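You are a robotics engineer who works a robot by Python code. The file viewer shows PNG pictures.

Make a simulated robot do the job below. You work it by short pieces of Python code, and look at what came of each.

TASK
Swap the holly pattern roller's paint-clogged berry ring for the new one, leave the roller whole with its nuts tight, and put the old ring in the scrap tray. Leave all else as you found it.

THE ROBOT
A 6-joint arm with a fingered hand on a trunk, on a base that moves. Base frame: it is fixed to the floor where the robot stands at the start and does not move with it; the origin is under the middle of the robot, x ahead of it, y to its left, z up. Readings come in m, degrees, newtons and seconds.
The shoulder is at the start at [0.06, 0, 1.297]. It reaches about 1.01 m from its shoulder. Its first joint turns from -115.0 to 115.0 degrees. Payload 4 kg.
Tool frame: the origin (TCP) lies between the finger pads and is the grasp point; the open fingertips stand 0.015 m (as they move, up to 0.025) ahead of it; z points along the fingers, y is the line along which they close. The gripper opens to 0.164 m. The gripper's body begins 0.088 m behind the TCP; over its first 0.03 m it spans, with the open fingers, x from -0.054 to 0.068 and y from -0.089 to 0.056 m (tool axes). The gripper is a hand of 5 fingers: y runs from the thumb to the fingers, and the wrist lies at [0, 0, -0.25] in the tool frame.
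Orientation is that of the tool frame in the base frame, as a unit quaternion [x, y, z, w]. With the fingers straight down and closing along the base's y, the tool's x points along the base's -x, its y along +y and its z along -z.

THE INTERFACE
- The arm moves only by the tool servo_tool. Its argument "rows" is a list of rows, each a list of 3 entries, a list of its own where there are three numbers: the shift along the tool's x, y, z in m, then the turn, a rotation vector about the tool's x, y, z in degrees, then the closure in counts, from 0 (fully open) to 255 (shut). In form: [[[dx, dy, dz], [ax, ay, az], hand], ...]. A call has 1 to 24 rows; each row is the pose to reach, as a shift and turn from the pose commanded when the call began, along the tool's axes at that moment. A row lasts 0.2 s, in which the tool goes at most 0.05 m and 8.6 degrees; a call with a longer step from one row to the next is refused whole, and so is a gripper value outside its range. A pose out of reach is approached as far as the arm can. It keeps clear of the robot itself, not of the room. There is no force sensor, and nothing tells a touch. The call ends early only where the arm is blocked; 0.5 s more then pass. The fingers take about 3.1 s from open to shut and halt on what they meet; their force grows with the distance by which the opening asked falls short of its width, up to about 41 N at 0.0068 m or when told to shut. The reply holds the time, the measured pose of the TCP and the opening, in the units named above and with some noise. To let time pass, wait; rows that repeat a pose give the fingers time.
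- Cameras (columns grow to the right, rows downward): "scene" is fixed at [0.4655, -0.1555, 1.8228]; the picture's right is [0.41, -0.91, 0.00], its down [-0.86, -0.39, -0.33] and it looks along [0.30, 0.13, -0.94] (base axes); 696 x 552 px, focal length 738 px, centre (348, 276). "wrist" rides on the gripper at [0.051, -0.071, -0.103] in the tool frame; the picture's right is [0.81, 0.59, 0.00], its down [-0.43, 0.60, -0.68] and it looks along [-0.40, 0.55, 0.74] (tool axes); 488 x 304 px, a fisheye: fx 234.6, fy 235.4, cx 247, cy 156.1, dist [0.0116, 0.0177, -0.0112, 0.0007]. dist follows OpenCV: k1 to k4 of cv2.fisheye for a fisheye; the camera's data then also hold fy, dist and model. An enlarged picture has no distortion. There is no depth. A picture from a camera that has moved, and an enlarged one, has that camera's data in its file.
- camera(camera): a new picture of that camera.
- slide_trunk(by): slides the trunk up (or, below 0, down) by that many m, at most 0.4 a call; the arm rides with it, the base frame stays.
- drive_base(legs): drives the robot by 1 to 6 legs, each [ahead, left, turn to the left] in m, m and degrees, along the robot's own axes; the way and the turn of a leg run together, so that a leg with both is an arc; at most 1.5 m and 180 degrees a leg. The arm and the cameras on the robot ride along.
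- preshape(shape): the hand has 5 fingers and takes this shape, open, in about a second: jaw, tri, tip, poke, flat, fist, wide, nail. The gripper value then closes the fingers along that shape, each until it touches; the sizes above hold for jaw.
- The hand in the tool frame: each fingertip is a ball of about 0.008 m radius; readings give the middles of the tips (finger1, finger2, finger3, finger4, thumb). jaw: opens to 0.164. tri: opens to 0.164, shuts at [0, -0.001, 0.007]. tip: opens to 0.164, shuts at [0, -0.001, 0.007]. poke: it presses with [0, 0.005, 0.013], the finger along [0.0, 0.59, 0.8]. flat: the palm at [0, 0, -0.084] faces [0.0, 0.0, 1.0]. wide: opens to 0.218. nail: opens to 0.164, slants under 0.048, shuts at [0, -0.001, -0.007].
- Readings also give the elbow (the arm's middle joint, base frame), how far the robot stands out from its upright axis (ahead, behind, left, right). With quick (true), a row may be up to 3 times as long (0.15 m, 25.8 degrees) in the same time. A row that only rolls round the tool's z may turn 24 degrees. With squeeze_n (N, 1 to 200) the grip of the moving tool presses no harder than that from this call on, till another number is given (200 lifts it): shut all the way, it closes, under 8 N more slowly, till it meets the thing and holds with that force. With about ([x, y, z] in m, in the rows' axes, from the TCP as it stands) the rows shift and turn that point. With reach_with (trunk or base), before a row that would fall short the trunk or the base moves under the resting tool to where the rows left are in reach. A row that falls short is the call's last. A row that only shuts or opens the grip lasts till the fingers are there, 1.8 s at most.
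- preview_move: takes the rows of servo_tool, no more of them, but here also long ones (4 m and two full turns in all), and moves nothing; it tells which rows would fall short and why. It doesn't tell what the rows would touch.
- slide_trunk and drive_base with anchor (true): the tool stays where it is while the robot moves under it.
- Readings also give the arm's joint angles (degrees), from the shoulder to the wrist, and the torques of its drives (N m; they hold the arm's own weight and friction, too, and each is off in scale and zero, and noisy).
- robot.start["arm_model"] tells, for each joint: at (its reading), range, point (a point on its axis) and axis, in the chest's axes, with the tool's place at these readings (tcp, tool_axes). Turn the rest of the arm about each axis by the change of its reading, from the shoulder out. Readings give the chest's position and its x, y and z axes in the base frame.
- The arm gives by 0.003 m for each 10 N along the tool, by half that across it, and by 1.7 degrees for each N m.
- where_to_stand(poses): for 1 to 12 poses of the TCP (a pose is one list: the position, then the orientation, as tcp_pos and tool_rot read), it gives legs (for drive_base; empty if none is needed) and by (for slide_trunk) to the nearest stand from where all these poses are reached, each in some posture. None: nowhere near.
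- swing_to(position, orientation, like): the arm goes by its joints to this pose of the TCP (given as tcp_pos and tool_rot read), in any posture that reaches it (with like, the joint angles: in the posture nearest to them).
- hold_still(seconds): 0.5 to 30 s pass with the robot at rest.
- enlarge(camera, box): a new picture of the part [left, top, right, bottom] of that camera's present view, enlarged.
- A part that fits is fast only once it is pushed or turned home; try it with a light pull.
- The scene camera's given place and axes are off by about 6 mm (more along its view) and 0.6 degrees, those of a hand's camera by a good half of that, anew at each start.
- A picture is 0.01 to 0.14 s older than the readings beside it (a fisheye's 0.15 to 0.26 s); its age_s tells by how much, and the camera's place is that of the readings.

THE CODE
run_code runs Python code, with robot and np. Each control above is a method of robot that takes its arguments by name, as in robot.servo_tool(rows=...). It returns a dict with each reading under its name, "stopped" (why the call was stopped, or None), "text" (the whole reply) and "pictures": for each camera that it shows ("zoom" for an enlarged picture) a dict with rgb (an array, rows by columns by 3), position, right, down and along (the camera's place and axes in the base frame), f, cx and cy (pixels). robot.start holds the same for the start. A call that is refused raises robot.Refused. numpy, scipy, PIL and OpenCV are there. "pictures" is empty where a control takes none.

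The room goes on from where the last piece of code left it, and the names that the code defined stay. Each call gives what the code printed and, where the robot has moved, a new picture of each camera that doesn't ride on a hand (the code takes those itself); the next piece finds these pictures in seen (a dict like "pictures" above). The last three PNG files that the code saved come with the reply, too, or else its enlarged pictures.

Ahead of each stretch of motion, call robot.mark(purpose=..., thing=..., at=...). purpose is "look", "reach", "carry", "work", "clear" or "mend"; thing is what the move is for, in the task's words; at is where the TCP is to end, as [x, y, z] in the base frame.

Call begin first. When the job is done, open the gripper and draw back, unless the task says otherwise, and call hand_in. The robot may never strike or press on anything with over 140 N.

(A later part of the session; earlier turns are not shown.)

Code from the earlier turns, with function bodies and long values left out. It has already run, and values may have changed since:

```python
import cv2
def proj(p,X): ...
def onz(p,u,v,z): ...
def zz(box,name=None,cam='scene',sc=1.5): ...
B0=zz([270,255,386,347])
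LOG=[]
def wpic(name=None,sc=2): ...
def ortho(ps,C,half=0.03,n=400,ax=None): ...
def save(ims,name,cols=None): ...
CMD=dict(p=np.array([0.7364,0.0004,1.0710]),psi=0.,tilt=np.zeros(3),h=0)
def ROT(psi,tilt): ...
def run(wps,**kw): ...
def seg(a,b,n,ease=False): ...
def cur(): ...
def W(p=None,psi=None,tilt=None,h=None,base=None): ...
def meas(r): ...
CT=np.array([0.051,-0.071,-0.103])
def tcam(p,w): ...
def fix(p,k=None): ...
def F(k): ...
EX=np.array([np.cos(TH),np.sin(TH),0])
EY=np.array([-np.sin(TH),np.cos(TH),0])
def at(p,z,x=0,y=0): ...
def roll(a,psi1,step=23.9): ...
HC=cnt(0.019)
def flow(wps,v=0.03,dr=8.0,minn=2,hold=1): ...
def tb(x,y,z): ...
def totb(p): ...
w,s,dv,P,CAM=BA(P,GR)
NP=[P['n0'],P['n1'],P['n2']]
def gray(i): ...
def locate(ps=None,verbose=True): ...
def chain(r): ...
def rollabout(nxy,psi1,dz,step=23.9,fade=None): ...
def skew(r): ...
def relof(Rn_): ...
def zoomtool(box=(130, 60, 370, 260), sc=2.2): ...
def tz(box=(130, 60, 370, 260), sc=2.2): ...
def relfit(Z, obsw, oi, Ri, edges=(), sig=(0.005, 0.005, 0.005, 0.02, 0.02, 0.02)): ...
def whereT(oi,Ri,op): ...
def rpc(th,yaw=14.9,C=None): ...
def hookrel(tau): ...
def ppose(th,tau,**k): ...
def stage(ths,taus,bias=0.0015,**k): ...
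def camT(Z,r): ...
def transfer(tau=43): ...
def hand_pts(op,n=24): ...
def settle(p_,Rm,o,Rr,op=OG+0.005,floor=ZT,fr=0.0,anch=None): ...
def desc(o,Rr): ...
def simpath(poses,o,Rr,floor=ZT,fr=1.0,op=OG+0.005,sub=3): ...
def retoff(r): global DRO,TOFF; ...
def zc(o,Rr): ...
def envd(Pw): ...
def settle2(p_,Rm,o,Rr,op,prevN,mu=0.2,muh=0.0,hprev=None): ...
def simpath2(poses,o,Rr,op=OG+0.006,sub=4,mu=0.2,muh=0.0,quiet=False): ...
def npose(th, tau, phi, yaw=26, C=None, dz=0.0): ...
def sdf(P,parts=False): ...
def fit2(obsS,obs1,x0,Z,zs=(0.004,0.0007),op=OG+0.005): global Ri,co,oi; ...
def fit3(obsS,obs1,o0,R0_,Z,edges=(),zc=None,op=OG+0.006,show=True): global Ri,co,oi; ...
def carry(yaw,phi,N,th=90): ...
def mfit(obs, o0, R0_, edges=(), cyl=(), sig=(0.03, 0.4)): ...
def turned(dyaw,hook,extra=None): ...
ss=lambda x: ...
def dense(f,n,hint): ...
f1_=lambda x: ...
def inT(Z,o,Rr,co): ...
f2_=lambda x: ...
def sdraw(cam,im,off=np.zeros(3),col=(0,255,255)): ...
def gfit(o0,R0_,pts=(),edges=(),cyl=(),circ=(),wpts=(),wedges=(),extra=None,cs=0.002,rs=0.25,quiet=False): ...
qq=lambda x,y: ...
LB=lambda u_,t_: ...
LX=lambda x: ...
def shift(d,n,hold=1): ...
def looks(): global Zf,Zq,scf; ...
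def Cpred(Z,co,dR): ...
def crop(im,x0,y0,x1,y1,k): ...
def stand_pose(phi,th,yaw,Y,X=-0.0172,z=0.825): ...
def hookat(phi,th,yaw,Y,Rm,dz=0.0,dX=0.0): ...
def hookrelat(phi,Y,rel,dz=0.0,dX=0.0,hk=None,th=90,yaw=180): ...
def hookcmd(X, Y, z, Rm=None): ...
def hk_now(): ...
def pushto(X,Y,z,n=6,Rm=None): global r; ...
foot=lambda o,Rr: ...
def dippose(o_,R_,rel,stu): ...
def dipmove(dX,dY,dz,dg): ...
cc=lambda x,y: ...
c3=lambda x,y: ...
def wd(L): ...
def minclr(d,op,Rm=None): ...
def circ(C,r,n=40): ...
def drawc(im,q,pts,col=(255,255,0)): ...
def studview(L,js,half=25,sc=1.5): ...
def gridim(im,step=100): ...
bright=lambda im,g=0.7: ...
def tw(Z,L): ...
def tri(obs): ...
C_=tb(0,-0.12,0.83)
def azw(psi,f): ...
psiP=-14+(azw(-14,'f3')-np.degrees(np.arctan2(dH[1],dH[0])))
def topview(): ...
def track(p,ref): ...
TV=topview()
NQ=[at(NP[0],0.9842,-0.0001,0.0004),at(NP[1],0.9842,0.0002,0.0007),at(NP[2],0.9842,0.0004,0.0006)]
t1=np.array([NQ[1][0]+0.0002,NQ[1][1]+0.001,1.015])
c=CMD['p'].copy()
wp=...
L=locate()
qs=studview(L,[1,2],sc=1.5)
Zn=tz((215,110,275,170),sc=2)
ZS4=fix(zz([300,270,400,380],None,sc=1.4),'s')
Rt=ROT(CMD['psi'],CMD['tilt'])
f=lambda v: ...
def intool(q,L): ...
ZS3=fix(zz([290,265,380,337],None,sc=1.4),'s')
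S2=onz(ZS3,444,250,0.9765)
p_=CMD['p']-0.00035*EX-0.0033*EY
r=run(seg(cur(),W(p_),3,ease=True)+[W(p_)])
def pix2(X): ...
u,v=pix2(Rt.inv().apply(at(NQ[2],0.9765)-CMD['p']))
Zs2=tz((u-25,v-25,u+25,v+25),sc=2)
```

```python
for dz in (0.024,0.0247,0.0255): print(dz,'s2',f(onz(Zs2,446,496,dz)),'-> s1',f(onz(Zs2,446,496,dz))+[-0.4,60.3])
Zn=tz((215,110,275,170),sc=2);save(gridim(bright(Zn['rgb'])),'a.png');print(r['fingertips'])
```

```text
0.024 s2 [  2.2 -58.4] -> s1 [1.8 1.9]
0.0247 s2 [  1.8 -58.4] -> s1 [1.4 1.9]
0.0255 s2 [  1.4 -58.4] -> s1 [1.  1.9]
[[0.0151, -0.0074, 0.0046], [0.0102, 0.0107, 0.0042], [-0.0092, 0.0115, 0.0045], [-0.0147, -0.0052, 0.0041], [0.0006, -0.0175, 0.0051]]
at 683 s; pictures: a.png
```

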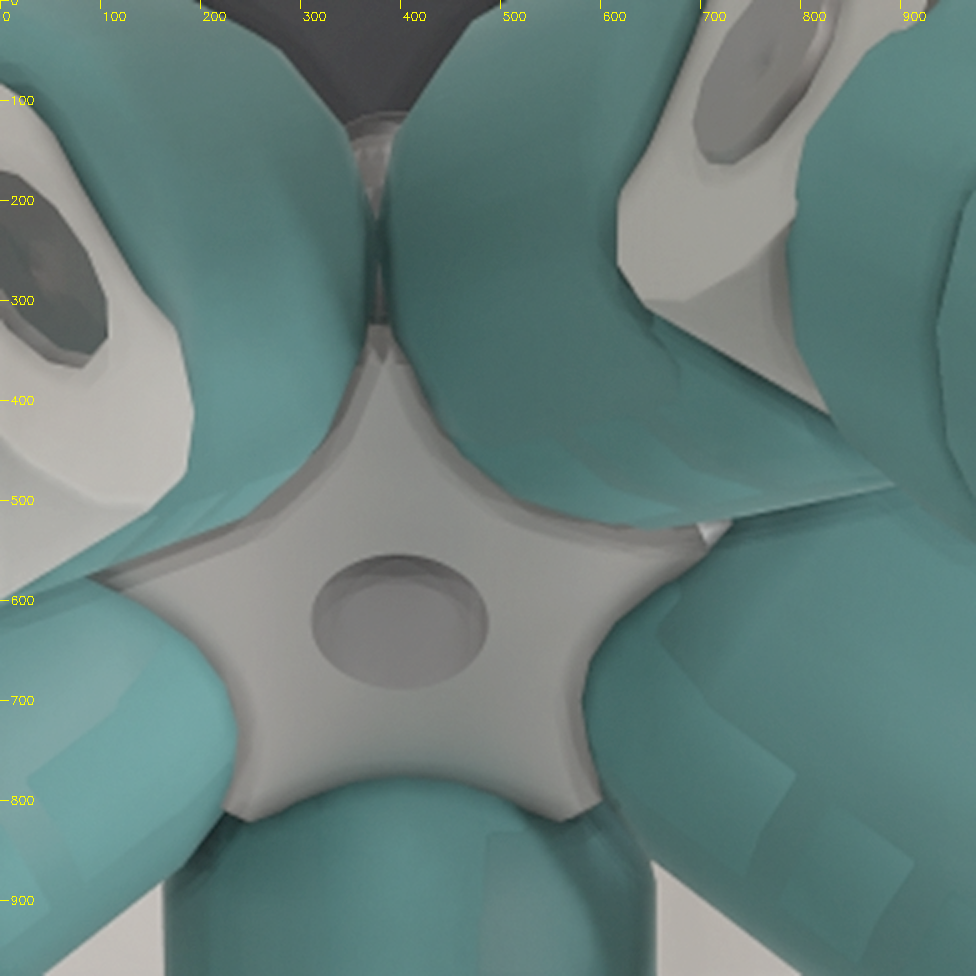

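```python
p_=CMD['p']+0.0004*EX+0.0013*EY;p_[2]=0.9988
r=run(seg(cur(),W(p_),2)+[W(p_)]);meas(r)
def studtop(Z,guess,dz,rad=0.00205):
    # centre of a stud's flat top, on the tool plane dz
    n=200;half=0.005;C=np.array([guess[0],guess[1],dz]);ax=(np.array([1.,0,0]),np.array([0,1.,0]))
    im=ortho(Z,C,half,n,ax=ax);return im,C,ax
ZsRef=Zs2;cRef=onz(Zs2,446,496,0.0247);TPL=gray(ortho(ZsRef,cRef,0.0032,128,ax=(np.array([1.,0,0]),np.array([0,1.,0]))))
def s2now(dz):
    g=Rt.inv().apply(at(NQ[2],0.9765)-CMD['p']);u,v=pix2(g);Z=tz((u-25,v-25,u+25,v+25),sc=2);g[2]=dz
    im=gray(ortho(Z,g,0.008,320,ax=(np.array([1.,0,0]),np.array([0,1.,0]))));m=cv2.matchTemplate(im,TPL,cv2.TM_CCOEFF_NORMED);j,i=np.unravel_index(m.argmax(),m.shape)
    X=g+[(i+64-160)*5e-5,(j+64-160)*5e-5,0];return X,m.max()
X,q_=s2now(0.0215);print('s1 rel tool',f(X)+[-0.4,60.3],q_)
Zn=tz((215,110,275,170),sc=2);save(gridim(bright(Zn['rgb'])),'a.png');print(r['fingertips'])
```

```text
t 683.9 cmd [0.7368 0.0316 0.9988] -68.0 dp mm [-0.8 -0.1 -0.5] drot [-0.16  0.03  0.02] open 0.0215 j7 -152.8 tq [-0.42, -19.53, -0.07, -5.7, -0.13, -0.12, 0.06]
s1 rel tool [0.5 1.4] 0.99402565
[[0.0151, -0.0074, 0.0046], [0.0092, 0.0104, 0.0043], [-0.0092, 0.0123, 0.004], [-0.0147, -0.0052, 0.0041], [0.0006, -0.0175, 0.0051]]
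at 684 s; pictures: scene, a.png
```

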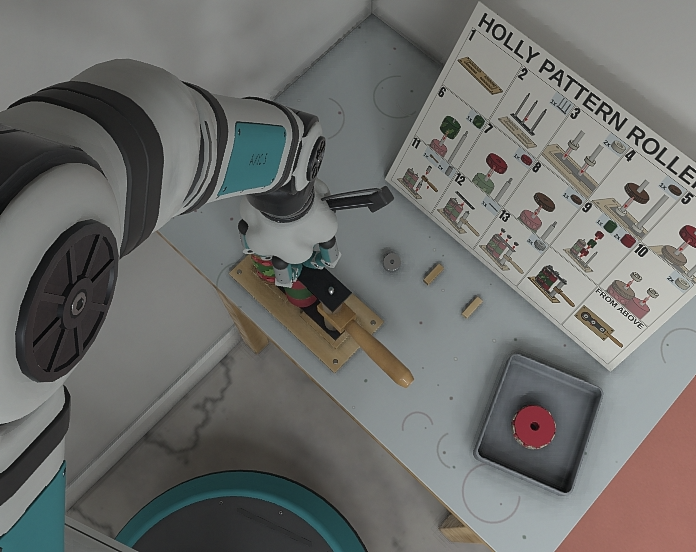

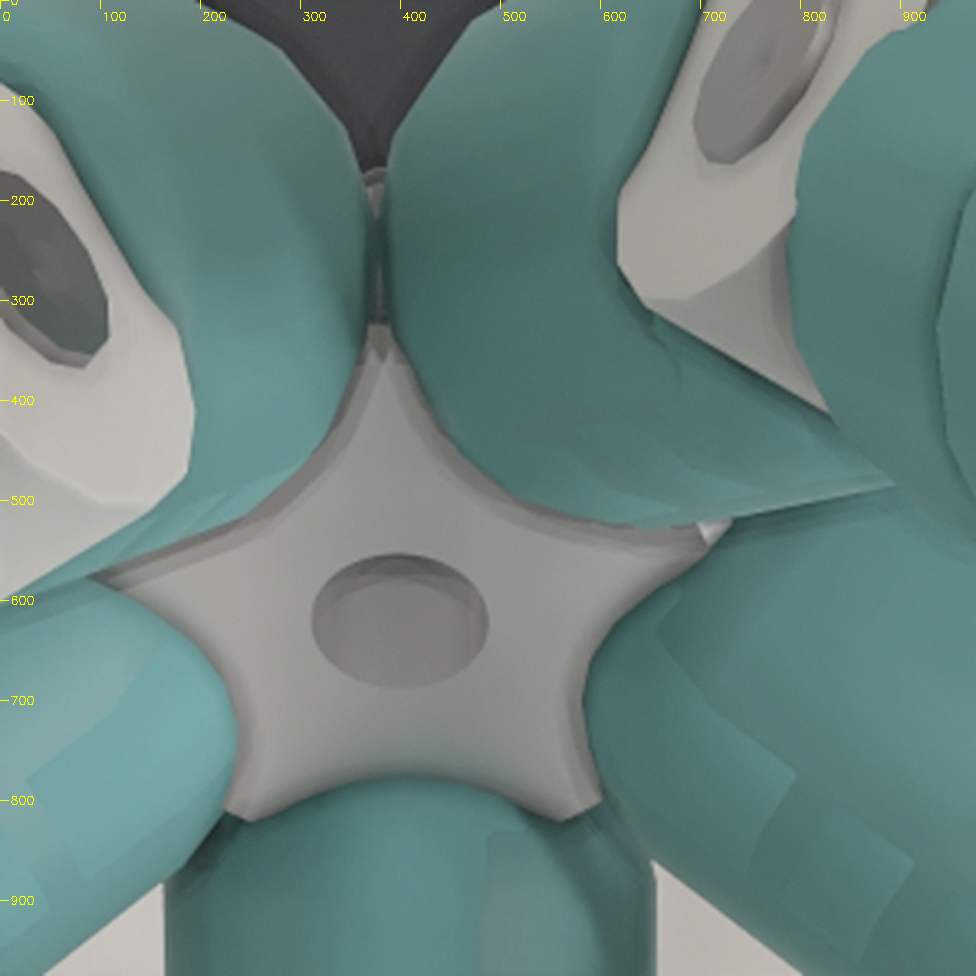

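```python
p_=CMD['p']+0.0010*EY;a=W(p_);p2_=p_.copy();p2_[2]=0.9925
r=run([a]+seg(a,W(p2_),4)+[W(p2_)]);meas(r);print(r['fingertips'])
X,q_=s2now(0.0155);print('s1 rel tool',f(X)+[-0.4,60.3],q_)
Zn=tz((215,110,275,170),sc=2);save(gridim(bright(Zn['rgb'])),'a.png')
print(track(topview(),TV)[2:], totb(onz(fix(zz([290,265,380,337],'b.png',sc=1.4),'s'),444,250,0.9765)))
```

```text
t 685.5 cmd [0.7371 0.0325 0.9925] -68.0 dp mm [ 0.2 -0.2  0.2] drot [-0.16  0.03  0.02] open 0.0215 j7 -152.9 tq [0.61, -20.21, -0.06, -5.65, -0.29, -0.25, 0.02]
[[0.0134, -0.0064, 0.0055], [0.0092, 0.0104, 0.0043], [-0.0092, 0.0123, 0.004], [-0.0147, -0.0052, 0.0041], [0.0003, -0.0161, 0.0048]]
s1 rel tool [0.4 0. ] 0.98289335
[(np.float64(2.3), np.float64(4.7), 0.5)] [ 0.0004 -0.1118  0.9765]
at 686 s; pictures: scene, a.png, b.png
```

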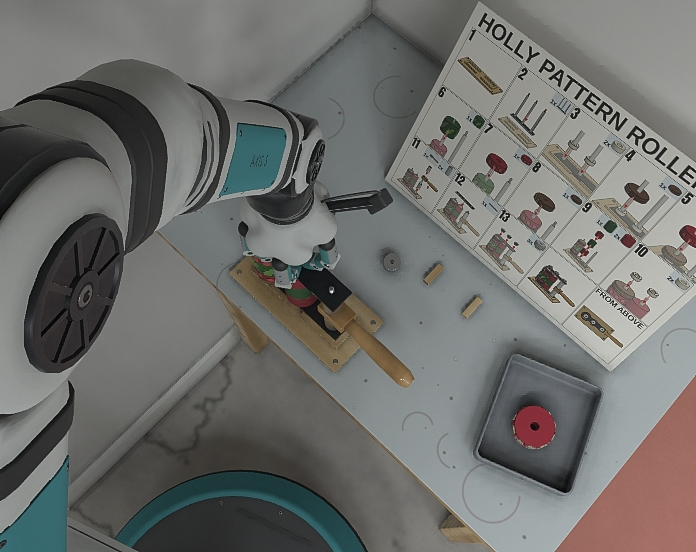

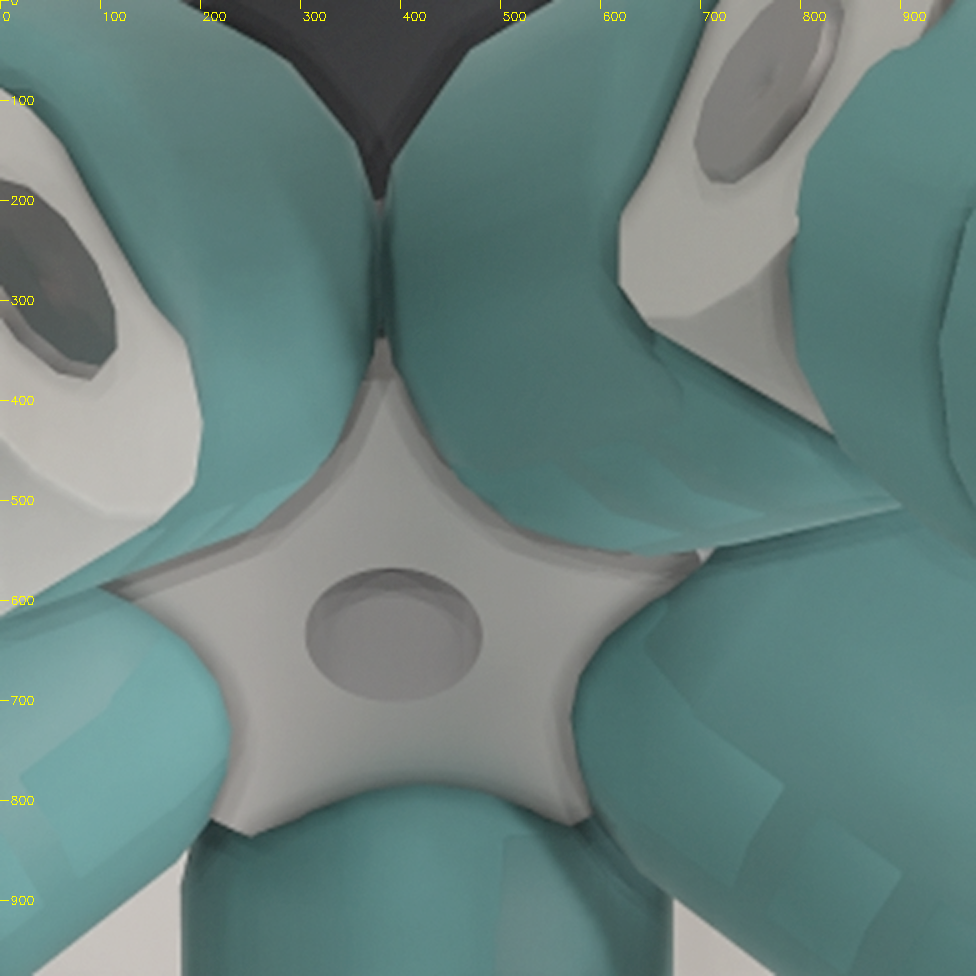

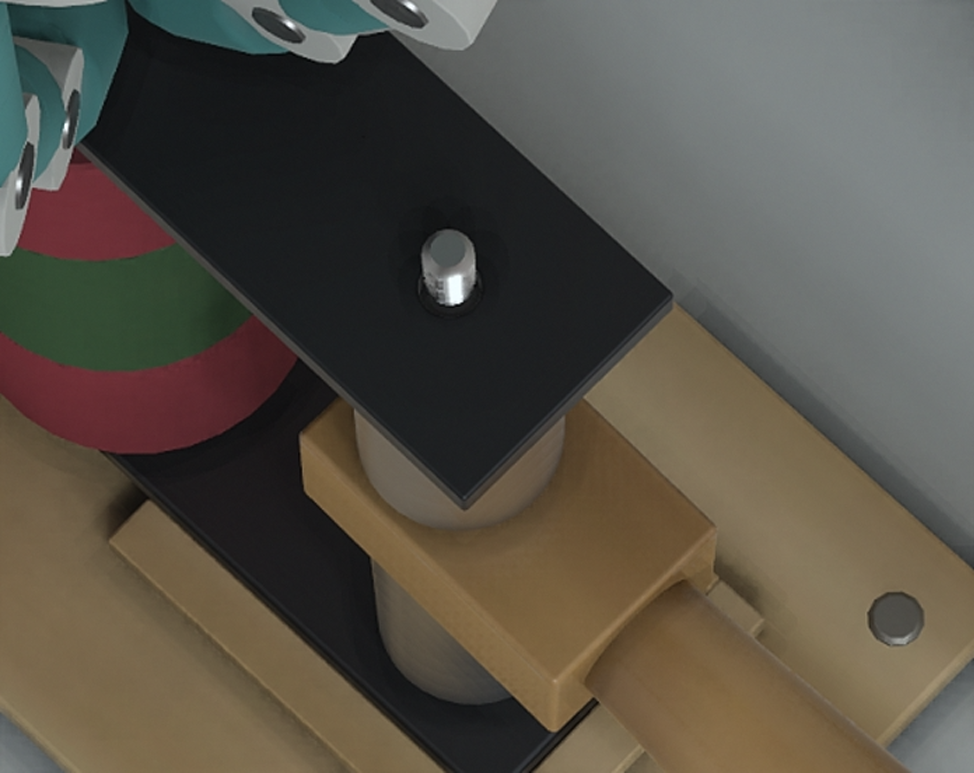

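```python
idx=[i for i,x in enumerate(LOG) if 'cmd' in x and np.linalg.norm(x['cmd']['p'][:2]-NP[0][:2])<0.006 and 0.98<x['cmd']['p'][2]<1.02 and np.allclose(x['cmd']['tilt'],0,atol=1)]
for i in idx[-26:]:
    x=LOG[i];c=x['cmd'];s=skew(x)
    print(i,x['time_s'],c['p'].round(4),round(float(c['psi'])),int(c['h']),'dp',np.round((np.array(x['tcp_pos'])-c['p'])*1000,1),x['opening'],'j2',x['joint torques'][1],'j4',x['joint torques'][3],'j7',x['joint torques'][6],'sk %.1f'%s[0].mean(),'tz %.1f'%s[1].mean(),'r %.1f'%(np.linalg.norm(np.array(x['fingertips'])[:,:2],axis=1).mean()*1000))
for zt in (0.003,0.004,0.005): print(zt,f(onz(Zn,394,635,zt)))
```

```text
58 186.1 [0.7555 0.0832 0.9886] -83 225 dp [-0.5 -0.5  0.6] 0.0265 j2 -20.52 j4 -6.03 j7 0.09 sk 0.2 tz 4.7 r 18.3
59 190.4 [0.7555 0.0832 0.9893] 244 225 dp [-1.2 -0.6  1.7] 0.025 j2 -20.11 j4 -5.71 j7 0.04 sk 1.1 tz 5.8 r 18.9
60 194.1 [0.7555 0.0832 0.9899] -83 225 dp [-0.9 -1.4 -0. ] 0.0243 j2 -20.4 j4 -6.3 j7 0.08 sk -0.8 tz 4.0 r 15.4
61 195.0 [0.7555 0.0832 0.9949] -83 225 dp [ 0.  -1.3  0.7] 0.0243 j2 -20.39 j4 -5.75 j7 0.07 sk -0.2 tz 3.9 r 15.4
71 221.1 [0.7559 0.0829 1.005 ] 117 143 dp [1.9 0.2 1.4] 0.0711 j2 -20.52 j4 -5.67 j7 0.0 sk 0.1 tz 0.1 r 73.2
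91 272.3 [0.7553 0.0832 1.005 ] 117 187 dp [-1.4 -0.3  0.6] 0.0518 j2 -19.52 j4 -6.35 j7 0.05 sk 0.1 tz 4.1 r 59.9
97 288.2 [0.755  0.0831 1.019 ] 117 185 dp [ 1.  -0.9  0.2] 0.0523 j2 -20.2 j4 -6.72 j7 0.02 sk -0.1 tz 4.9 r 58.9
98 290.5 [0.755  0.0831 0.985 ] 117 185 dp [-0.1 -1.   2.3] 0.0511 j2 -20.84 j4 -5.22 j7 0.02 sk 0.1 tz 4.7 r 58.1
112 326.7 [0.7555 0.0832 1.018 ] -83 225 dp [-1.6 -1.7  1.9] 0.0239 j2 -20.07 j4 -6.39 j7 0.1 sk 1.0 tz 5.8 r 17.8
113 327.7 [0.7555 0.0821 0.9975] -83 225 dp [-1.  -1.1 -0.1] 0.0238 j2 -20.7 j4 -6.16 j7 0.03 sk 1.0 tz 5.8 r 17.8
114 328.6 [0.7566 0.0806 0.9905] -83 225 dp [-0.3 -1.1  2.9] 0.0238 j2 -18.17 j4 -5.87 j7 0.02 sk 2.1 tz 5.7 r 17.7
115 332.4 [0.7571 0.0811 0.9895] 245 225 dp [-0.6 -0.   0. ] 0.0231 j2 -21.29 j4 -6.09 j7 0.05 sk 1.1 tz 4.9 r 16.0
116 336.8 [0.7555 0.0829 0.9892] -82 225 dp [-0.5 -1.3 -0.8] 0.0246 j2 -21.29 j4 -6.21 j7 0.09 sk -1.1 tz 5.6 r 18.3
117 341.1 [0.7555 0.0829 0.9892] 245 225 dp [-2.6 -1.1 -1.1] 0.0238 j2 -23.32 j4 -6.89 j7 0.11 sk 1.6 tz 5.9 r 18.5
118 345.7 [0.7555 0.0829 0.9883] -82 225 dp [-2.7 -1.2  0.5] 0.0243 j2 -20.93 j4 -5.99 j7 0.05 sk 0.5 tz 5.6 r 18.6
119 349.3 [0.7555 0.0829 0.9883] 245 225 dp [-1.5 -1.9  1. ] 0.0253 j2 -22.65 j4 -6.65 j7 0.03 sk 1.5 tz 5.1 r 18.4
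120 353.7 [0.7555 0.0829 0.9871] -82 225 dp [-1.9 -0.7  0.6] 0.0239 j2 -20.86 j4 -5.39 j7 0.06 sk -0.4 tz 5.1 r 18.4
121 357.3 [0.7555 0.0829 0.9871] 245 225 dp [-1.7 -0.3  0.3] 0.0256 j2 -23.77 j4 -7.27 j7 0.05 sk 0.2 tz 5.1 r 18.1
122 361.7 [0.7555 0.0829 0.9862] -82 225 dp [ 0.3 -1.3  1.6] 0.0256 j2 -21.52 j4 -6.32 j7 0.11 sk 0.5 tz 5.1 r 18.4
123 365.3 [0.7555 0.0829 0.9862] 245 225 dp [ 0.3 -1.3  1.5] 0.0255 j2 -24.22 j4 -7.16 j7 0.06 sk 0.1 tz 5.0 r 18.0
124 369.8 [0.7555 0.0829 0.9859] -82 225 dp [ 0.  -0.9  2.2] 0.0259 j2 -21.68 j4 -6.47 j7 0.09 sk -0.7 tz 5.2 r 17.6
125 370.9 [0.7555 0.0829 0.9859] -12 225 dp [-0.2 -1.   1.4] 0.0267 j2 -22.21 j4 -6.06 j7 0.06 sk 0.6 tz 4.9 r 17.5
126 371.8 [0.7555 0.0829 0.9859] 58 225 dp [-1.7 -0.7  0.5] 0.0267 j2 -21.87 j4 -6.4 j7 0.07 sk 0.2 tz 4.7 r 17.3
127 372.9 [0.7555 0.0829 0.9859] 128 225 dp [-1.3 -0.3  0.2] 0.0263 j2 -21.99 j4 -6.72 j7 0.09 sk -9.0 tz 4.3 r 17.3
128 374.0 [0.7555 0.0829 0.9859] 198 225 dp [ 0.1 -1.4  0.4] 0.0259 j2 -21.58 j4 -5.42 j7 0.32 sk -2.0 tz 3.1 r 16.3
129 377.5 [0.7555 0.0829 0.9859] 198 225 dp [-295.9   -1.3    0.1] 0.0201 j2 -20.47 j4 -5.75 j7 -0.01 sk 0.9 tz 6.5 r 17.6
0.003 [ 1.4 -0.2]
0.004 [0.7 0.4]
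0.005 [0.1 1. ]
at 686 s; pictures: none, as the robot has not moved
```

```python
p_=CMD['p']-0.0004*EX+[0,0,-0.002]
r=run(seg(cur(),W(p_),2)+[W(p_)]);meas(r);print(r['fingertips'])
def lean():
    p=fix(zz([290,265,380,337],None,sc=1.4),'s');X=at(NP[2],0.9765)
    a=gray(ortho(ZS3,X,0.007,280));b=gray(ortho(p,X,0.014,560));m=cv2.matchTemplate(b,a,cv2.TM_CCOEFF_NORMED);j,i=np.unravel_index(m.argmax(),m.shape)
    return (round(float(-(j-140)*0.05),2),round(float(-(i-140)*0.05),2),round(float(m.max()),2))
print('lean',lean())
X,q_=s2now(0.0135);print('s1 rel tool',f(X)+[-0.4,60.3],q_)
Zn=tz((215,110,275,170),sc=2);save(gridim(bright(Zn['rgb'])),'a.png')
```

```text
t 686.2 cmd [0.7368 0.0327 0.9905] -68.0 dp mm [ 0.4 -1.3  0.7] drot [-0.19 -0.13  0.02] open 0.0215 j7 -152.9 tq [0.37, -18.6, -0.13, -6.35, -0.27, -0.22, 0.0]
[[0.0134, -0.0064, 0.0055], [0.0092, 0.0104, 0.0043], [-0.0092, 0.0123, 0.004], [-0.0143, -0.0057, 0.0048], [0.0003, -0.0161, 0.0048]]
lean (1.3, -0.45, 0.99)
s1 rel tool [ 1.4 -0.1] 0.985488
at 686 s; pictures: scene, a.png
```

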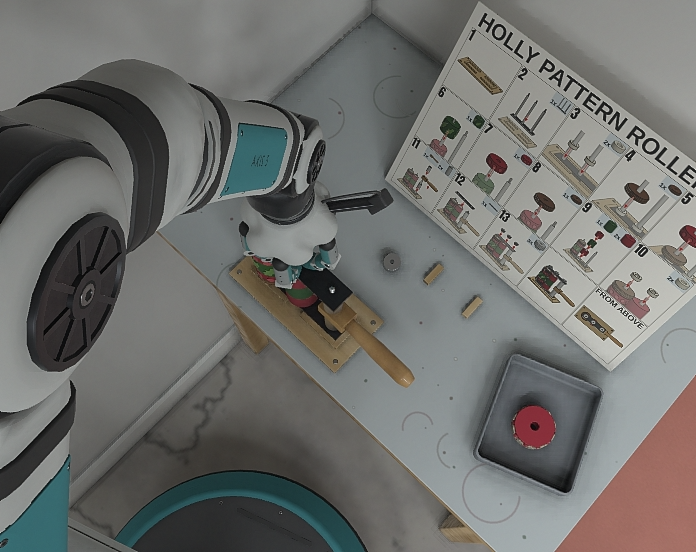

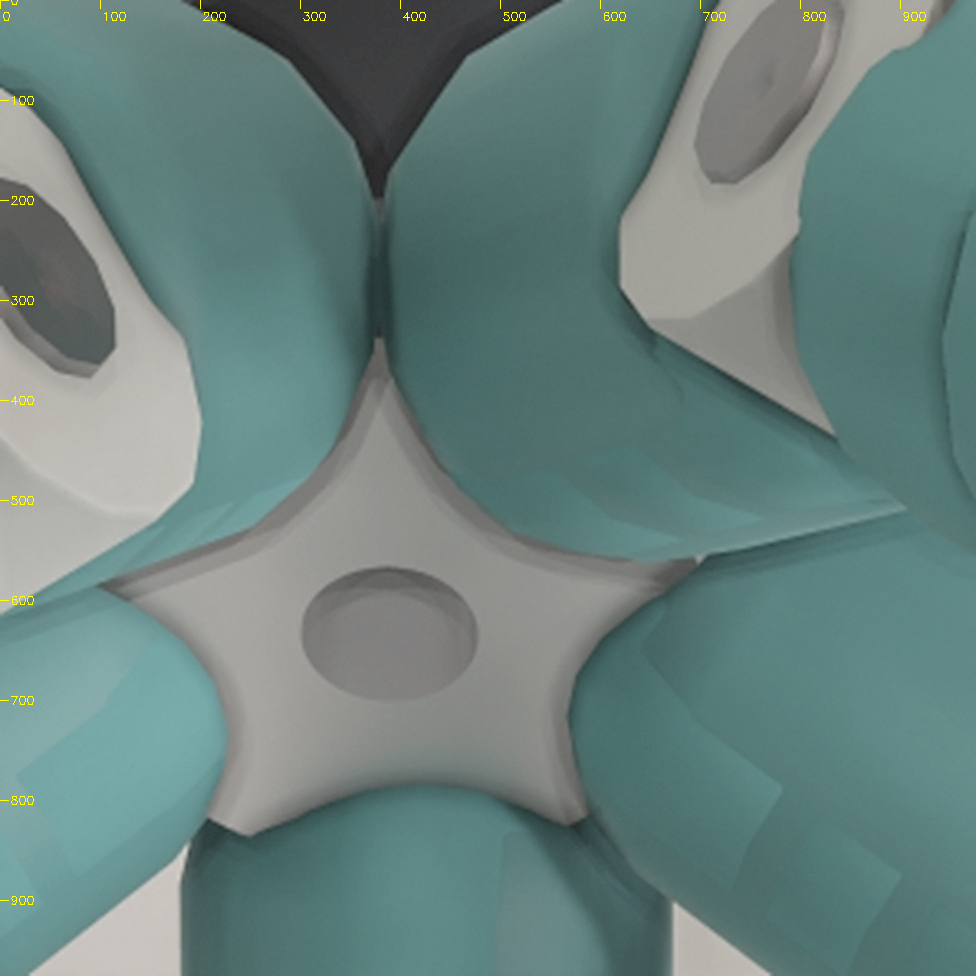

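```python
robot.mark(purpose='work',thing='nut 1: screw it down on the middle post',at=[0.7365,0.0325,0.985])
nt=onz(Zn,390,634,0.004);print(nt*1000)
wp=rollabout(nt[:2]*0.8,250,-0.0009)
wp=[(p-0.0009*EX*min(1,(k+1)/2),s,t,h) for k,(p,s,t,h) in enumerate(wp)]
r=run(wp,quick=True);meas(r);print(skew(r),r['fingertips']);print('lean',lean())
Zn=tz((205,105,280,180),sc=1.6);save(gridim(bright(Zn['rgb'])),'a.png');wpic('w.png')
```

```text
[-0.5419 -0.8421  4.    ]
t 689.7 cmd [0.7362 0.0325 0.9896] 250.0 dp mm [-0.  -0.3  0.1] drot [ 0.16  0.03 -0.2 ] open 0.0229 j7 165.5 tq [0.48, -19.15, -0.15, -6.15, -0.32, -0.07, 0.15]
(array([-3.9055, -2.3905, -5.086 , -0.1631,  0.6857]), array([5.5, 4.3, 3.5, 4.8, 4.8]), array([ 0.12, -1.06])) [[0.0134, -0.0064, 0.0055], [0.0092, 0.0104, 0.0043], [-0.008, 0.0125, 0.0035], [-0.0143, -0.0057, 0.0048], [0.0003, -0.0161, 0.0048]]
lean (0.25, -0.5, 0.99)
at 690 s; pictures: scene, a.png, w.png
```

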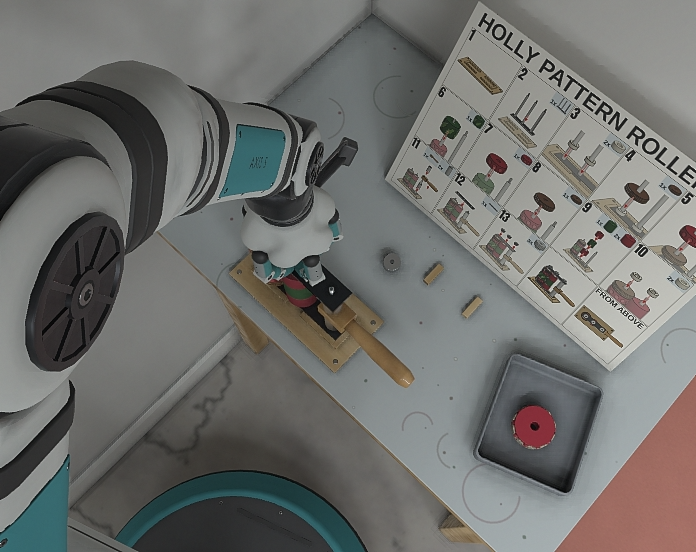

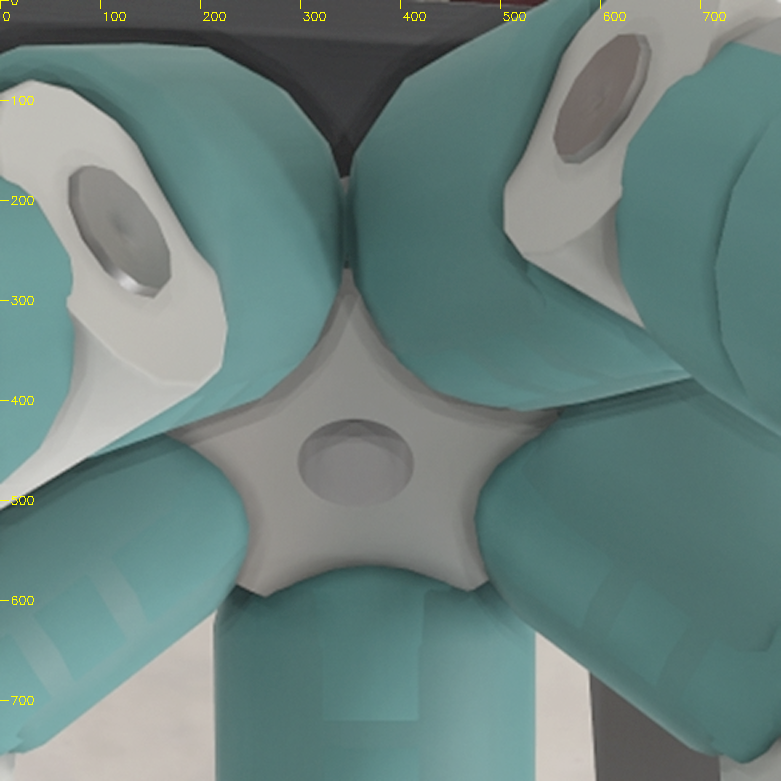

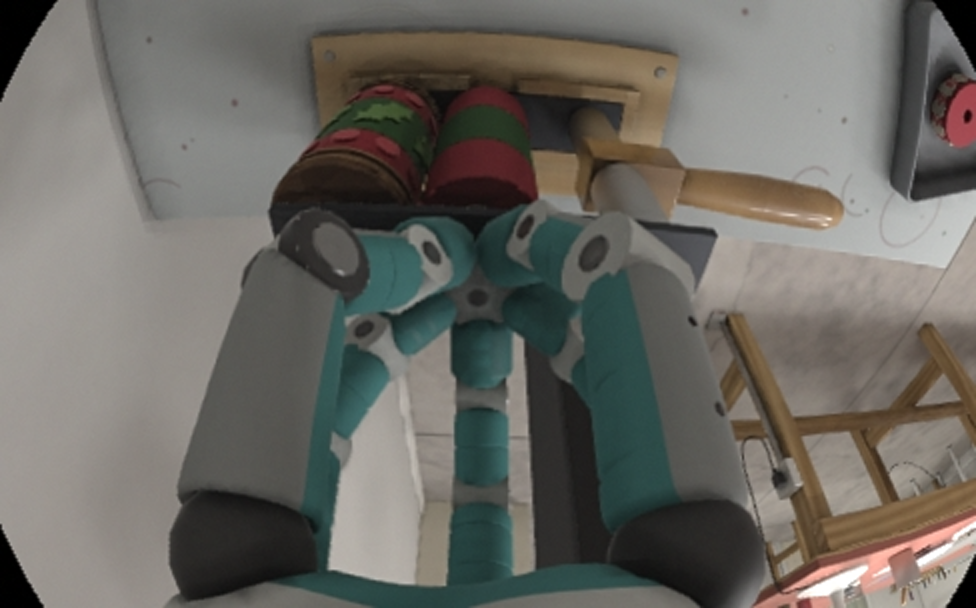

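```python
for i,x in enumerate(LOG[:62]):
    if 'cmd' not in x: continue
    c=x['cmd'];d=[np.linalg.norm(c['p'][:2]-NP[j][:2]) for j in range(3)]
    if min(d)<0.006:
        s=skew(x);print(i,x['time_s'],'post',int(np.argmin(d)),c['p'].round(4),round(float(c['psi'])),int(c['h']),x['opening'],'j2',x['joint torques'][1],'j7',x['joint torques'][6],'sk %.1f'%s[0].mean(),'tz %.1f'%s[1].mean(),'r %.1f'%(np.linalg.norm(np.array(x['fingertips'])[:,:2],axis=1).mean()*1000))
def gapnut(rt,ztcp,dist=0.0524):
    c=chain(rt);q=np.vstack([np.linspace(c[i],c[i+1],30) for i in range(2)]);zz_=ztcp-q[:,1]
    return (np.hypot(np.maximum(dist-0.0145-q[:,0],0),np.maximum(zz_-0.9835,0)).min()-0.0088)*1000
for zt in (0.984,0.986,0.988,0.990,0.992,0.995): print(zt,[round(gapnut(rt,zt),1) for rt in (0.0185,0.024,0.026,0.028)])
```

```text
4 8.9 post 2 [ 0.7177 -0.022   1.004 ] 258 191 0.042 j2 -18.37 j7 0.06 sk -0.1 tz 6.5 r 28.8
5 10.9 post 2 [ 0.7177 -0.0231  0.9863] 258 227 0.0277 j2 -19.21 j7 0.06 sk 0.1 tz 4.5 r 17.4
6 11.9 post 2 [ 0.7177 -0.0231  0.9863] 236 227 0.0291 j2 -20.24 j7 -0.01 sk 1.6 tz 3.7 r 16.9
7 13.9 post 2 [ 0.7177 -0.0231  0.9863] 78 227 0.0279 j2 -17.9 j7 0.11 sk -1.6 tz 4.5 r 17.9
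8 15.9 post 2 [ 0.7187 -0.0231  0.9868] -72 227 0.0284 j2 -19.34 j7 0.08 sk 0.2 tz 4.2 r 18.6
9 17.5 post 2 [ 0.7187 -0.0231  0.9868] -72 198 0.0353 j2 -18.8 j7 0.08 sk -0.4 tz 5.7 r 23.9
10 22.9 post 2 [ 0.7187 -0.0231  0.9873] 256 225 0.0251 j2 -21.44 j7 0.01 sk 1.6 tz 5.3 r 17.9
11 28.1 post 2 [ 0.7187 -0.0231  0.9873] -72 194 0.0386 j2 -18.06 j7 0.08 sk -0.0 tz 6.7 r 27.5
12 32.5 post 2 [ 0.7187 -0.0231  0.9879] 254 225 0.0236 j2 -20.33 j7 0.05 sk 0.6 tz 6.0 r 18.7
13 37.1 post 2 [ 0.7187 -0.0231  0.9879] -72 194 0.0395 j2 -18.24 j7 0.02 sk -0.7 tz 6.5 r 27.4
14 41.9 post 2 [ 0.7187 -0.0231  0.9888] 254 225 0.0259 j2 -21.58 j7 0.11 sk -0.7 tz 5.7 r 18.1
15 46.4 post 2 [ 0.7187 -0.0231  0.9888] -72 194 0.0396 j2 -18.03 j7 0.03 sk -0.7 tz 6.4 r 27.2
16 48.6 post 2 [ 0.7187 -0.0231  0.9888] -72 225 0.027 j2 -21.45 j7 0.07 sk 0.7 tz 5.4 r 18.0
17 49.5 post 2 [ 0.7187 -0.0231  0.9918] -72 225 0.0269 j2 -22.66 j7 0.09 sk 0.7 tz 5.4 r 18.0
18 53.8 post 2 [ 0.7187 -0.0231  0.9897] 254 225 0.026 j2 -20.71 j7 0.07 sk 0.6 tz 5.2 r 18.0
19 58.0 post 2 [ 0.7187 -0.0231  0.9897] -72 225 0.0253 j2 -18.67 j7 0.03 sk 0.2 tz 5.3 r 18.2
20 63.0 post 2 [ 0.7187 -0.0231  0.9906] 254 225 0.0229 j2 -18.07 j7 0.04 sk -0.9 tz 5.9 r 18.0
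21 67.2 post 2 [ 0.7187 -0.0231  0.9906] -72 225 0.0219 j2 -19.21 j7 0.0 sk -1.7 tz 4.3 r 14.8
22 71.7 post 2 [ 0.7187 -0.0231  0.9915] 254 225 0.0232 j2 -18.7 j7 0.01 sk 0.3 tz 5.9 r 17.8
23 75.3 post 2 [ 0.7187 -0.0231  0.9915] -72 225 0.0235 j2 -18.75 j7 0.12 sk 0.3 tz 5.7 r 18.1
24 76.4 post 2 [ 0.7187 -0.0231  0.9955] -72 225 0.0235 j2 -18.04 j7 0.08 sk -0.4 tz 5.8 r 18.5
28 86.2 post 1 [0.7382 0.0335 1.002 ] 250 198 0.0378 j2 -19.37 j7 0.01 sk 0.2 tz 6.0 r 26.2
29 88.9 post 1 [0.7382 0.0338 0.9868] 250 225 0.026 j2 -23.93 j7 0.05 sk 0.7 tz 4.7 r 17.2
30 89.8 post 1 [0.7382 0.0338 0.9868] 244 225 0.0264 j2 -23.86 j7 0.08 sk 1.9 tz 4.8 r 17.3
31 90.6 post 1 [0.7382 0.0338 0.9868] 228 225 0.0263 j2 -22.43 j7 0.02 sk -0.2 tz 5.2 r 17.4
32 93.8 post 1 [0.7382 0.0338 0.9868] -68 225 0.0249 j2 -20.88 j7 0.09 sk 0.1 tz 5.6 r 17.7
33 99.0 post 1 [0.7382 0.0338 0.9875] 248 225 0.0264 j2 -20.02 j7 0.06 sk 0.7 tz 5.5 r 17.9
34 102.9 post 1 [0.7382 0.0338 0.9875] -68 225 0.0264 j2 -17.86 j7 0.0 sk 1.4 tz 5.3 r 17.9
35 107.4 post 1 [0.7382 0.0338 0.9882] 248 225 0.024 j2 -19.71 j7 0.05 sk -0.1 tz 5.4 r 18.2
36 111.2 post 1 [0.7382 0.0338 0.9882] -68 225 0.0246 j2 -20.93 j7 0.07 sk -0.3 tz 5.0 r 18.0
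37 115.7 post 1 [0.7382 0.0338 0.9889] 248 225 0.0238 j2 -20.56 j7 0.1 sk 0.8 tz 5.3 r 18.2
38 119.4 post 1 [0.7382 0.0338 0.9889] -68 225 0.0231 j2 -19.89 j7 0.11 sk 0.2 tz 5.5 r 17.7
39 123.9 post 1 [0.7382 0.0338 0.9896] 248 225 0.0241 j2 -19.53 j7 0.02 sk -0.3 tz 6.1 r 18.9
40 127.4 post 1 [0.7382 0.0338 0.9896] -68 225 0.0259 j2 -19.65 j7 0.09 sk 0.5 tz 5.5 r 18.6
41 128.4 post 1 [0.7382 0.0338 0.9936] -68 225 0.0241 j2 -19.83 j7 0.04 sk 0.7 tz 4.6 r 15.8
42 132.7 post 1 [0.7382 0.0338 0.9896] 248 225 0.0228 j2 -19.17 j7 0.0 sk 0.1 tz 5.8 r 18.2
43 136.0 post 1 [0.7382 0.0338 0.9904] -68 225 0.0232 j2 -19.77 j7 0.1 sk 0.8 tz 6.0 r 18.1
44 136.6 post 1 [0.7382 0.0338 0.9934] -68 225 0.0231 j2 -20.06 j7 0.11 sk 0.4 tz 4.0 r 15.2
45 137.3 post 1 [0.7382 0.0338 0.9964] -68 225 0.023 j2 -18.78 j7 0.0 sk 0.4 tz 4.0 r 15.2
48 146.2 post 0 [0.7555 0.0832 1.002 ] 245 194 0.0403 j2 -20.53 j7 0.01 sk -0.5 tz 6.3 r 27.5
49 149.3 post 0 [0.7555 0.0832 0.9858] 245 225 0.025 j2 -23.08 j7 0.11 sk 0.2 tz 4.7 r 17.9
50 153.2 post 0 [0.7555 0.0832 0.9858] -83 225 0.0249 j2 -21.68 j7 0.08 sk 0.3 tz 5.2 r 18.1
51 157.6 post 0 [0.7555 0.0832 0.9865] 244 225 0.023 j2 -21.03 j7 0.08 sk -0.3 tz 6.1 r 17.9
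52 161.2 post 0 [0.7555 0.0832 0.9865] -83 225 0.0236 j2 -21.47 j7 -0.07 sk -0.9 tz 6.1 r 18.2
53 165.7 post 0 [0.7555 0.0832 0.9872] 244 225 0.0243 j2 -21.75 j7 0.01 sk -0.0 tz 5.9 r 18.3
54 169.3 post 0 [0.7555 0.0832 0.9872] -83 225 0.0249 j2 -20.46 j7 0.06 sk -0.7 tz 5.3 r 18.1
55 173.8 post 0 [0.7555 0.0832 0.9879] 244 225 0.026 j2 -21.71 j7 0.03 sk -1.2 tz 5.5 r 18.3
56 177.4 post 0 [0.7555 0.0832 0.9879] -83 225 0.0256 j2 -21.42 j7 0.06 sk -0.7 tz 5.4 r 18.0
57 181.8 post 0 [0.7555 0.0832 0.9886] 244 225 0.0257 j2 -21.43 j7 0.02 sk 0.6 tz 5.2 r 18.2
58 186.1 post 0 [0.7555 0.0832 0.9886] -83 225 0.0265 j2 -20.52 j7 0.09 sk 0.2 tz 4.7 r 18.3
59 190.4 post 0 [0.7555 0.0832 0.9893] 244 225 0.025 j2 -20.11 j7 0.04 sk 1.1 tz 5.8 r 18.9
60 194.1 post 0 [0.7555 0.0832 0.9899] -83 225 0.0243 j2 -20.4 j7 0.08 sk -0.8 tz 4.0 r 15.4
61 195.0 post 0 [0.7555 0.0832 0.9949] -83 225 0.0243 j2 -20.39 j7 0.07 sk -0.2 tz 3.9 r 15.4
0.984 [np.float64(-1.9), np.float64(-4.9), np.float64(-6.1), np.float64(-7.3)]
0.986 [np.float64(-0.2), np.float64(-3.3), np.float64(-4.5), np.float64(-5.8)]
0.988 [np.float64(1.4), np.float64(-1.7), np.float64(-2.9), np.float64(-4.2)]
0.99 [np.float64(3.1), np.float64(-0.0), np.float64(-1.3), np.float64(-2.6)]
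0.992 [np.float64(4.8), np.float64(1.6), np.float64(0.3), np.float64(-1.0)]
0.995 [np.float64(7.3), np.float64(4.0), np.float64(2.7), np.float64(1.3)]
at 690 s; pictures: none, as the robot has not moved
```

```python
HO1=198
def back(p0,xy,z,zup=0.9965,ho=HO1,sq=12):
    c=cur();wp=[W(psi=c[1]+0.3,h=ho)]
    wp+=[W([c[0][0],c[0][1],zup],psi=c[1]-0.5,base=wp[-1])]
    a=wp[-1];n=int(np.ceil(abs(p0+2-a[1])/23.9))
    wp+=seg(a,W([xy[0],xy[1],zup],psi=p0+2,base=a),n)
    wp+=[W([xy[0],xy[1],z],psi=p0,base=wp[-1])]
    return wp
def shut(a,hc=None):
    b=W(psi=a[1]+0.2,h=hc or HC,base=a);return [b,W(psi=a[1]+0.6,base=b),W(psi=a[1]+1.5,base=b)]
XY1=np.array([0.7370,0.0327]);TURN=318
wp=back(-68,XY1,0.9890);r=run(wp,squeeze_n=12);meas(r);print('lean',lean())
Zn=tz((205,105,280,180),sc=2);save(gridim(Zn['rgb']),'a.png')
X,q_=s2now(0.012);print('s1 rel tool',f(X)+[-0.4,60.3],q_)
```

```text
t 693.6 cmd [0.737  0.0327 0.989 ] -68.0 dp mm [-0.7  1.3 -1.1] drot [-0.13  0.19  0.02] open 0.0371 j7 -152.2 tq [-0.3, -19.73, -0.1, -5.33, -0.16, -0.15, 0.09]
lean (0.25, -0.5, 0.99)
s1 rel tool [-0.3 -0.3] 0.965455
at 694 s; pictures: scene, a.png
```

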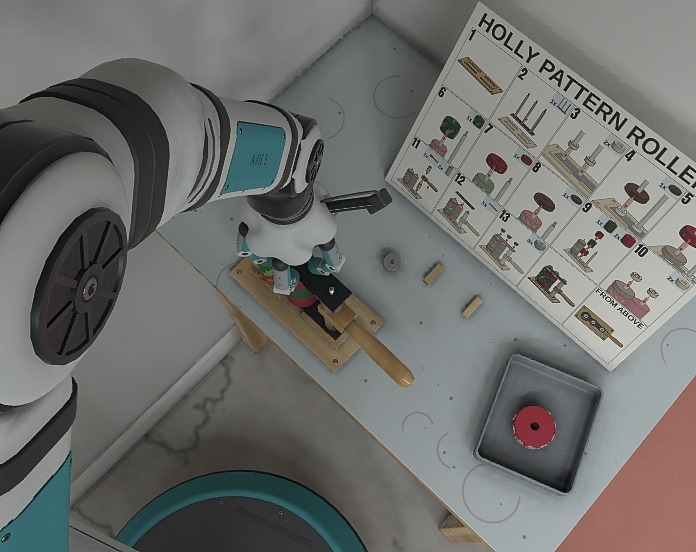

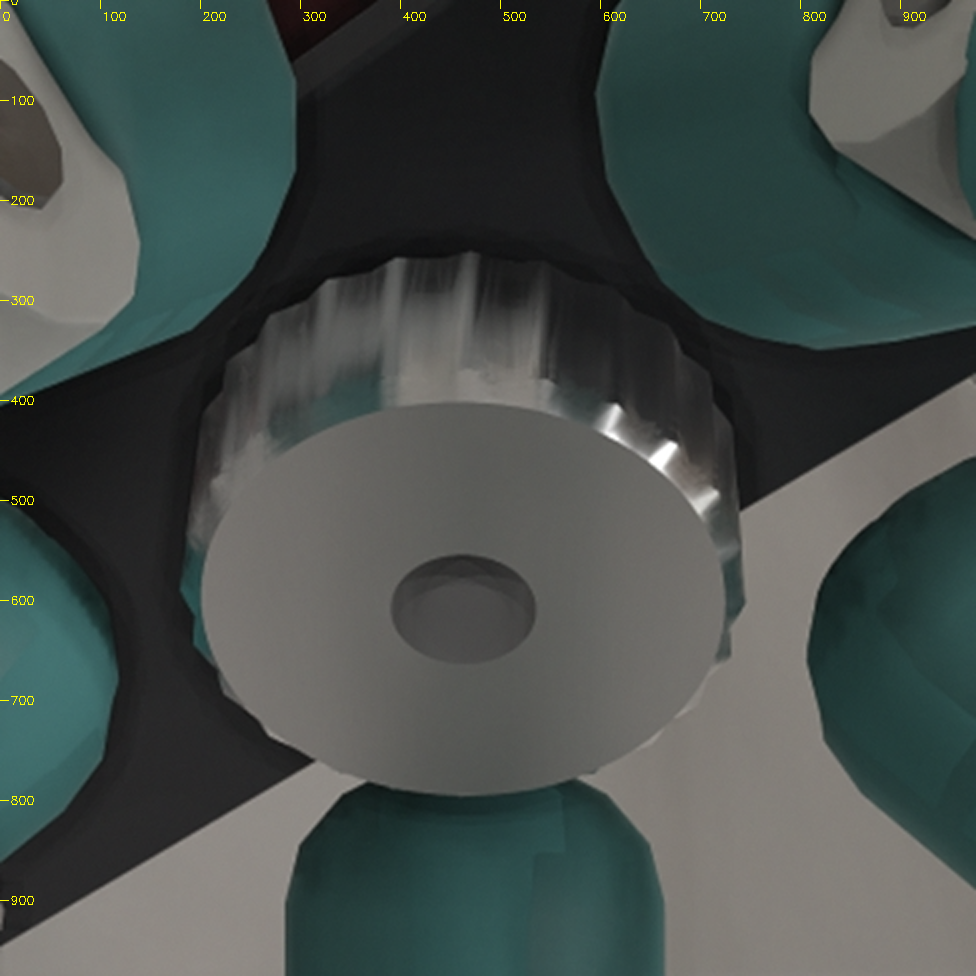

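```python
AXT=(np.array([1.,0,0]),np.array([0,1.,0]))
def holeT(Z,zt,guess=(0,0),rad=0.00346):
    half=0.008;n=400;g=np.array([guess[0],guess[1],zt]);im=ortho(Z,g,half,n,ax=AXT);gr=cv2.GaussianBlur(gray(im).astype(np.float32),(0,0),1)
    rr=rad*n/2/half;k=int(rr+12);yy,xx=np.mgrid[-k:k+1,-k:k+1];d=np.hypot(xx,yy)
    ker=np.where((d>rr)&(d<rr+7),1.,0);ker/=ker.sum();k2=np.where((d<rr)&(d>rr-7),1.,0);ker-=k2/k2.sum()
    m=cv2.filter2D(gr,-1,ker.astype(np.float32));m[:100]=m[-100:]=0;m[:,:100]=m[:,-100:]=0
    j,i=np.unravel_index(m.argmax(),m.shape);return g+[(i+.5-n/2)*2*half/n,(j+.5-n/2)*2*half/n,0]
CAMT=CT+w[:3]
def nut1h(verbose=True):
    Z=tz((215,125,270,180),sc=2);h_=holeT(Z,0.001);s_,q_=s2now(CMD['p'][2]-0.0008-0.9765)
    dh=(h_-CAMT)/(h_-CAMT)[2];ds=(s_-CAMT)/(s_-CAMT)[2]
    ft=lambda v:np.array([Rt.apply(v)@EX,Rt.apply(v)@EY])
    A=np.c_[ft(dh),-ft(ds)];x=np.linalg.solve(A,[-0.0004,0.0603])
    zn,zs=CAMT[2]+x[0],CAMT[2]+x[1]
    if verbose: print('nut top z_tool %.2f  stud top z_tool %.2f  nut above stud top %.2f'%(zn*1000,zs*1000,(zs-zn)*1000),'axis',f(CAMT+dh*x[0]),round(float(q_),2))
    return zs-zn
nut1h()
def fwd(p1,dz=-0.0008):
    wp=roll(cur(),p1-2);c=CMD['p'].copy();n=len(wp)
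    wp=[(p+[0,0,dz*(k+1)/(n+1)],s,t,h) for k,(p,s,t,h) in enumerate(wp)]
    return wp+[W(c+[0,0,dz],psi=p1,base=wp[-1])]
r=run(shut(cur()),squeeze_n=12)
r=run(fwd(250,-0.0007));meas(r);print(skew(r),'lean',lean());TURN+=317
```

```text
nut top z_tool 1.75  stud top z_tool 11.47  nut above stud top 9.72 axis [ 0.  -0.3] 0.97
t 698.8 cmd [0.737  0.0327 0.9883] 250.0 dp mm [-1.7 -0.8 -0.1] drot [-0.06  0.32 -0.2 ] open 0.0247 j7 165.9 tq [0.49, -22.02, -0.13, -7.3, -0.25, 0.01, 0.05]
(array([ 0.9204,  1.2451,  0.8046, -0.0775, -1.3191]), array([5.4, 5.7, 5.8, 5.8, 6.4]), array([-0.28, -0.46])) lean (-0.1, -0.75, 0.99)
at 699 s; pictures: scene, 1808_zoom.png, 1810_zoom.png, 1813_zoom.png
```

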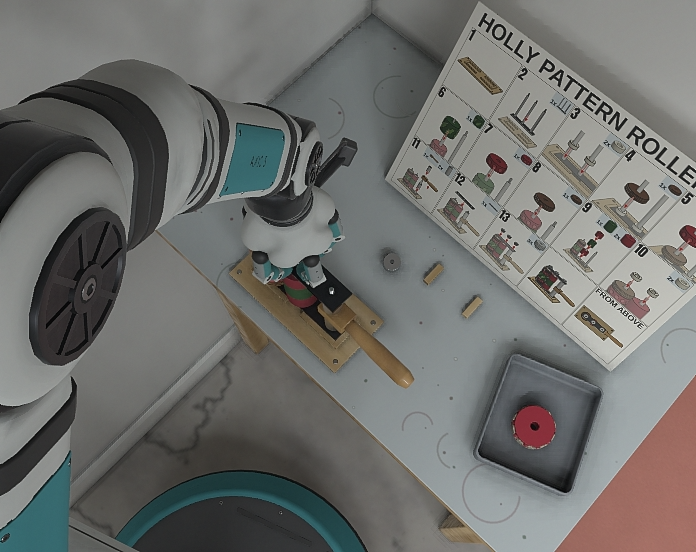

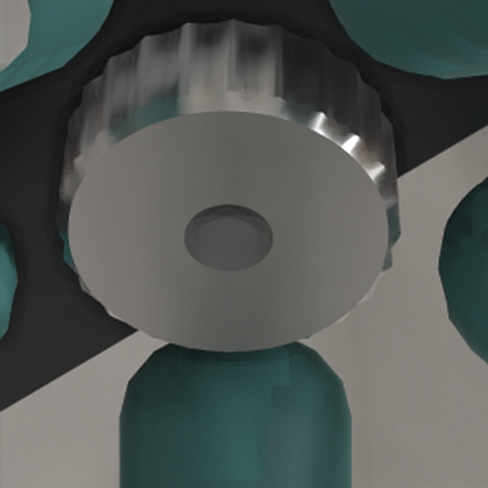

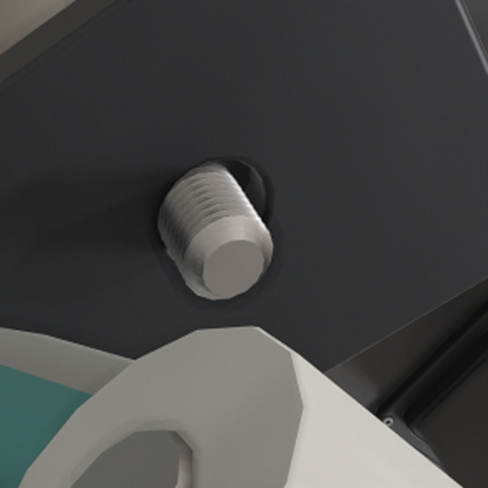

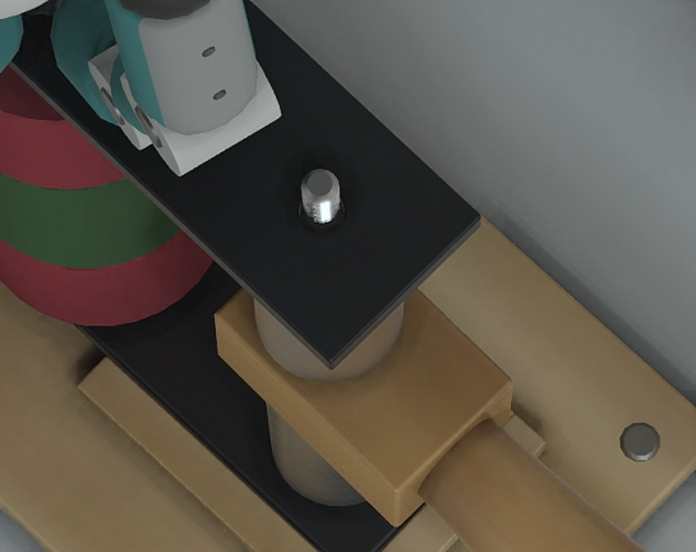

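```python
wp=back(-68,XY1,0.9880);r=run(wp,squeeze_n=12);meas(r);print('lean',lean())
nut1h();wpic('w.png')
u,v=pix2(Rt.inv().apply(at(NQ[0],0.9842)-CMD['p']));print(u,v)
Z0n=tz((u-35,v-35,u+35,v+35),sc=2);save(gridim(Z0n['rgb']),'a.png')
Z1n=tz((205,118,275,188),sc=2);save(gridim(Z1n['rgb']),'b.png')
```

```text
t 702.7 cmd [0.737  0.0327 0.988 ] -68.0 dp mm [0.5 0.6 1.8] drot [0.19 0.13 0.02] open 0.0375 j7 -151.9 tq [0.53, -19.65, -0.27, -5.71, -0.25, 0.02, 0.0]
lean (-0.15, -0.75, 0.99)
nut top z_tool 2.98  stud top z_tool 11.41  nut above stud top 8.43 axis [-0.2 -1.2] 0.96
184.92212734751553 184.71992473006776
at 703 s; pictures: scene, w.png, a.png, b.png
```

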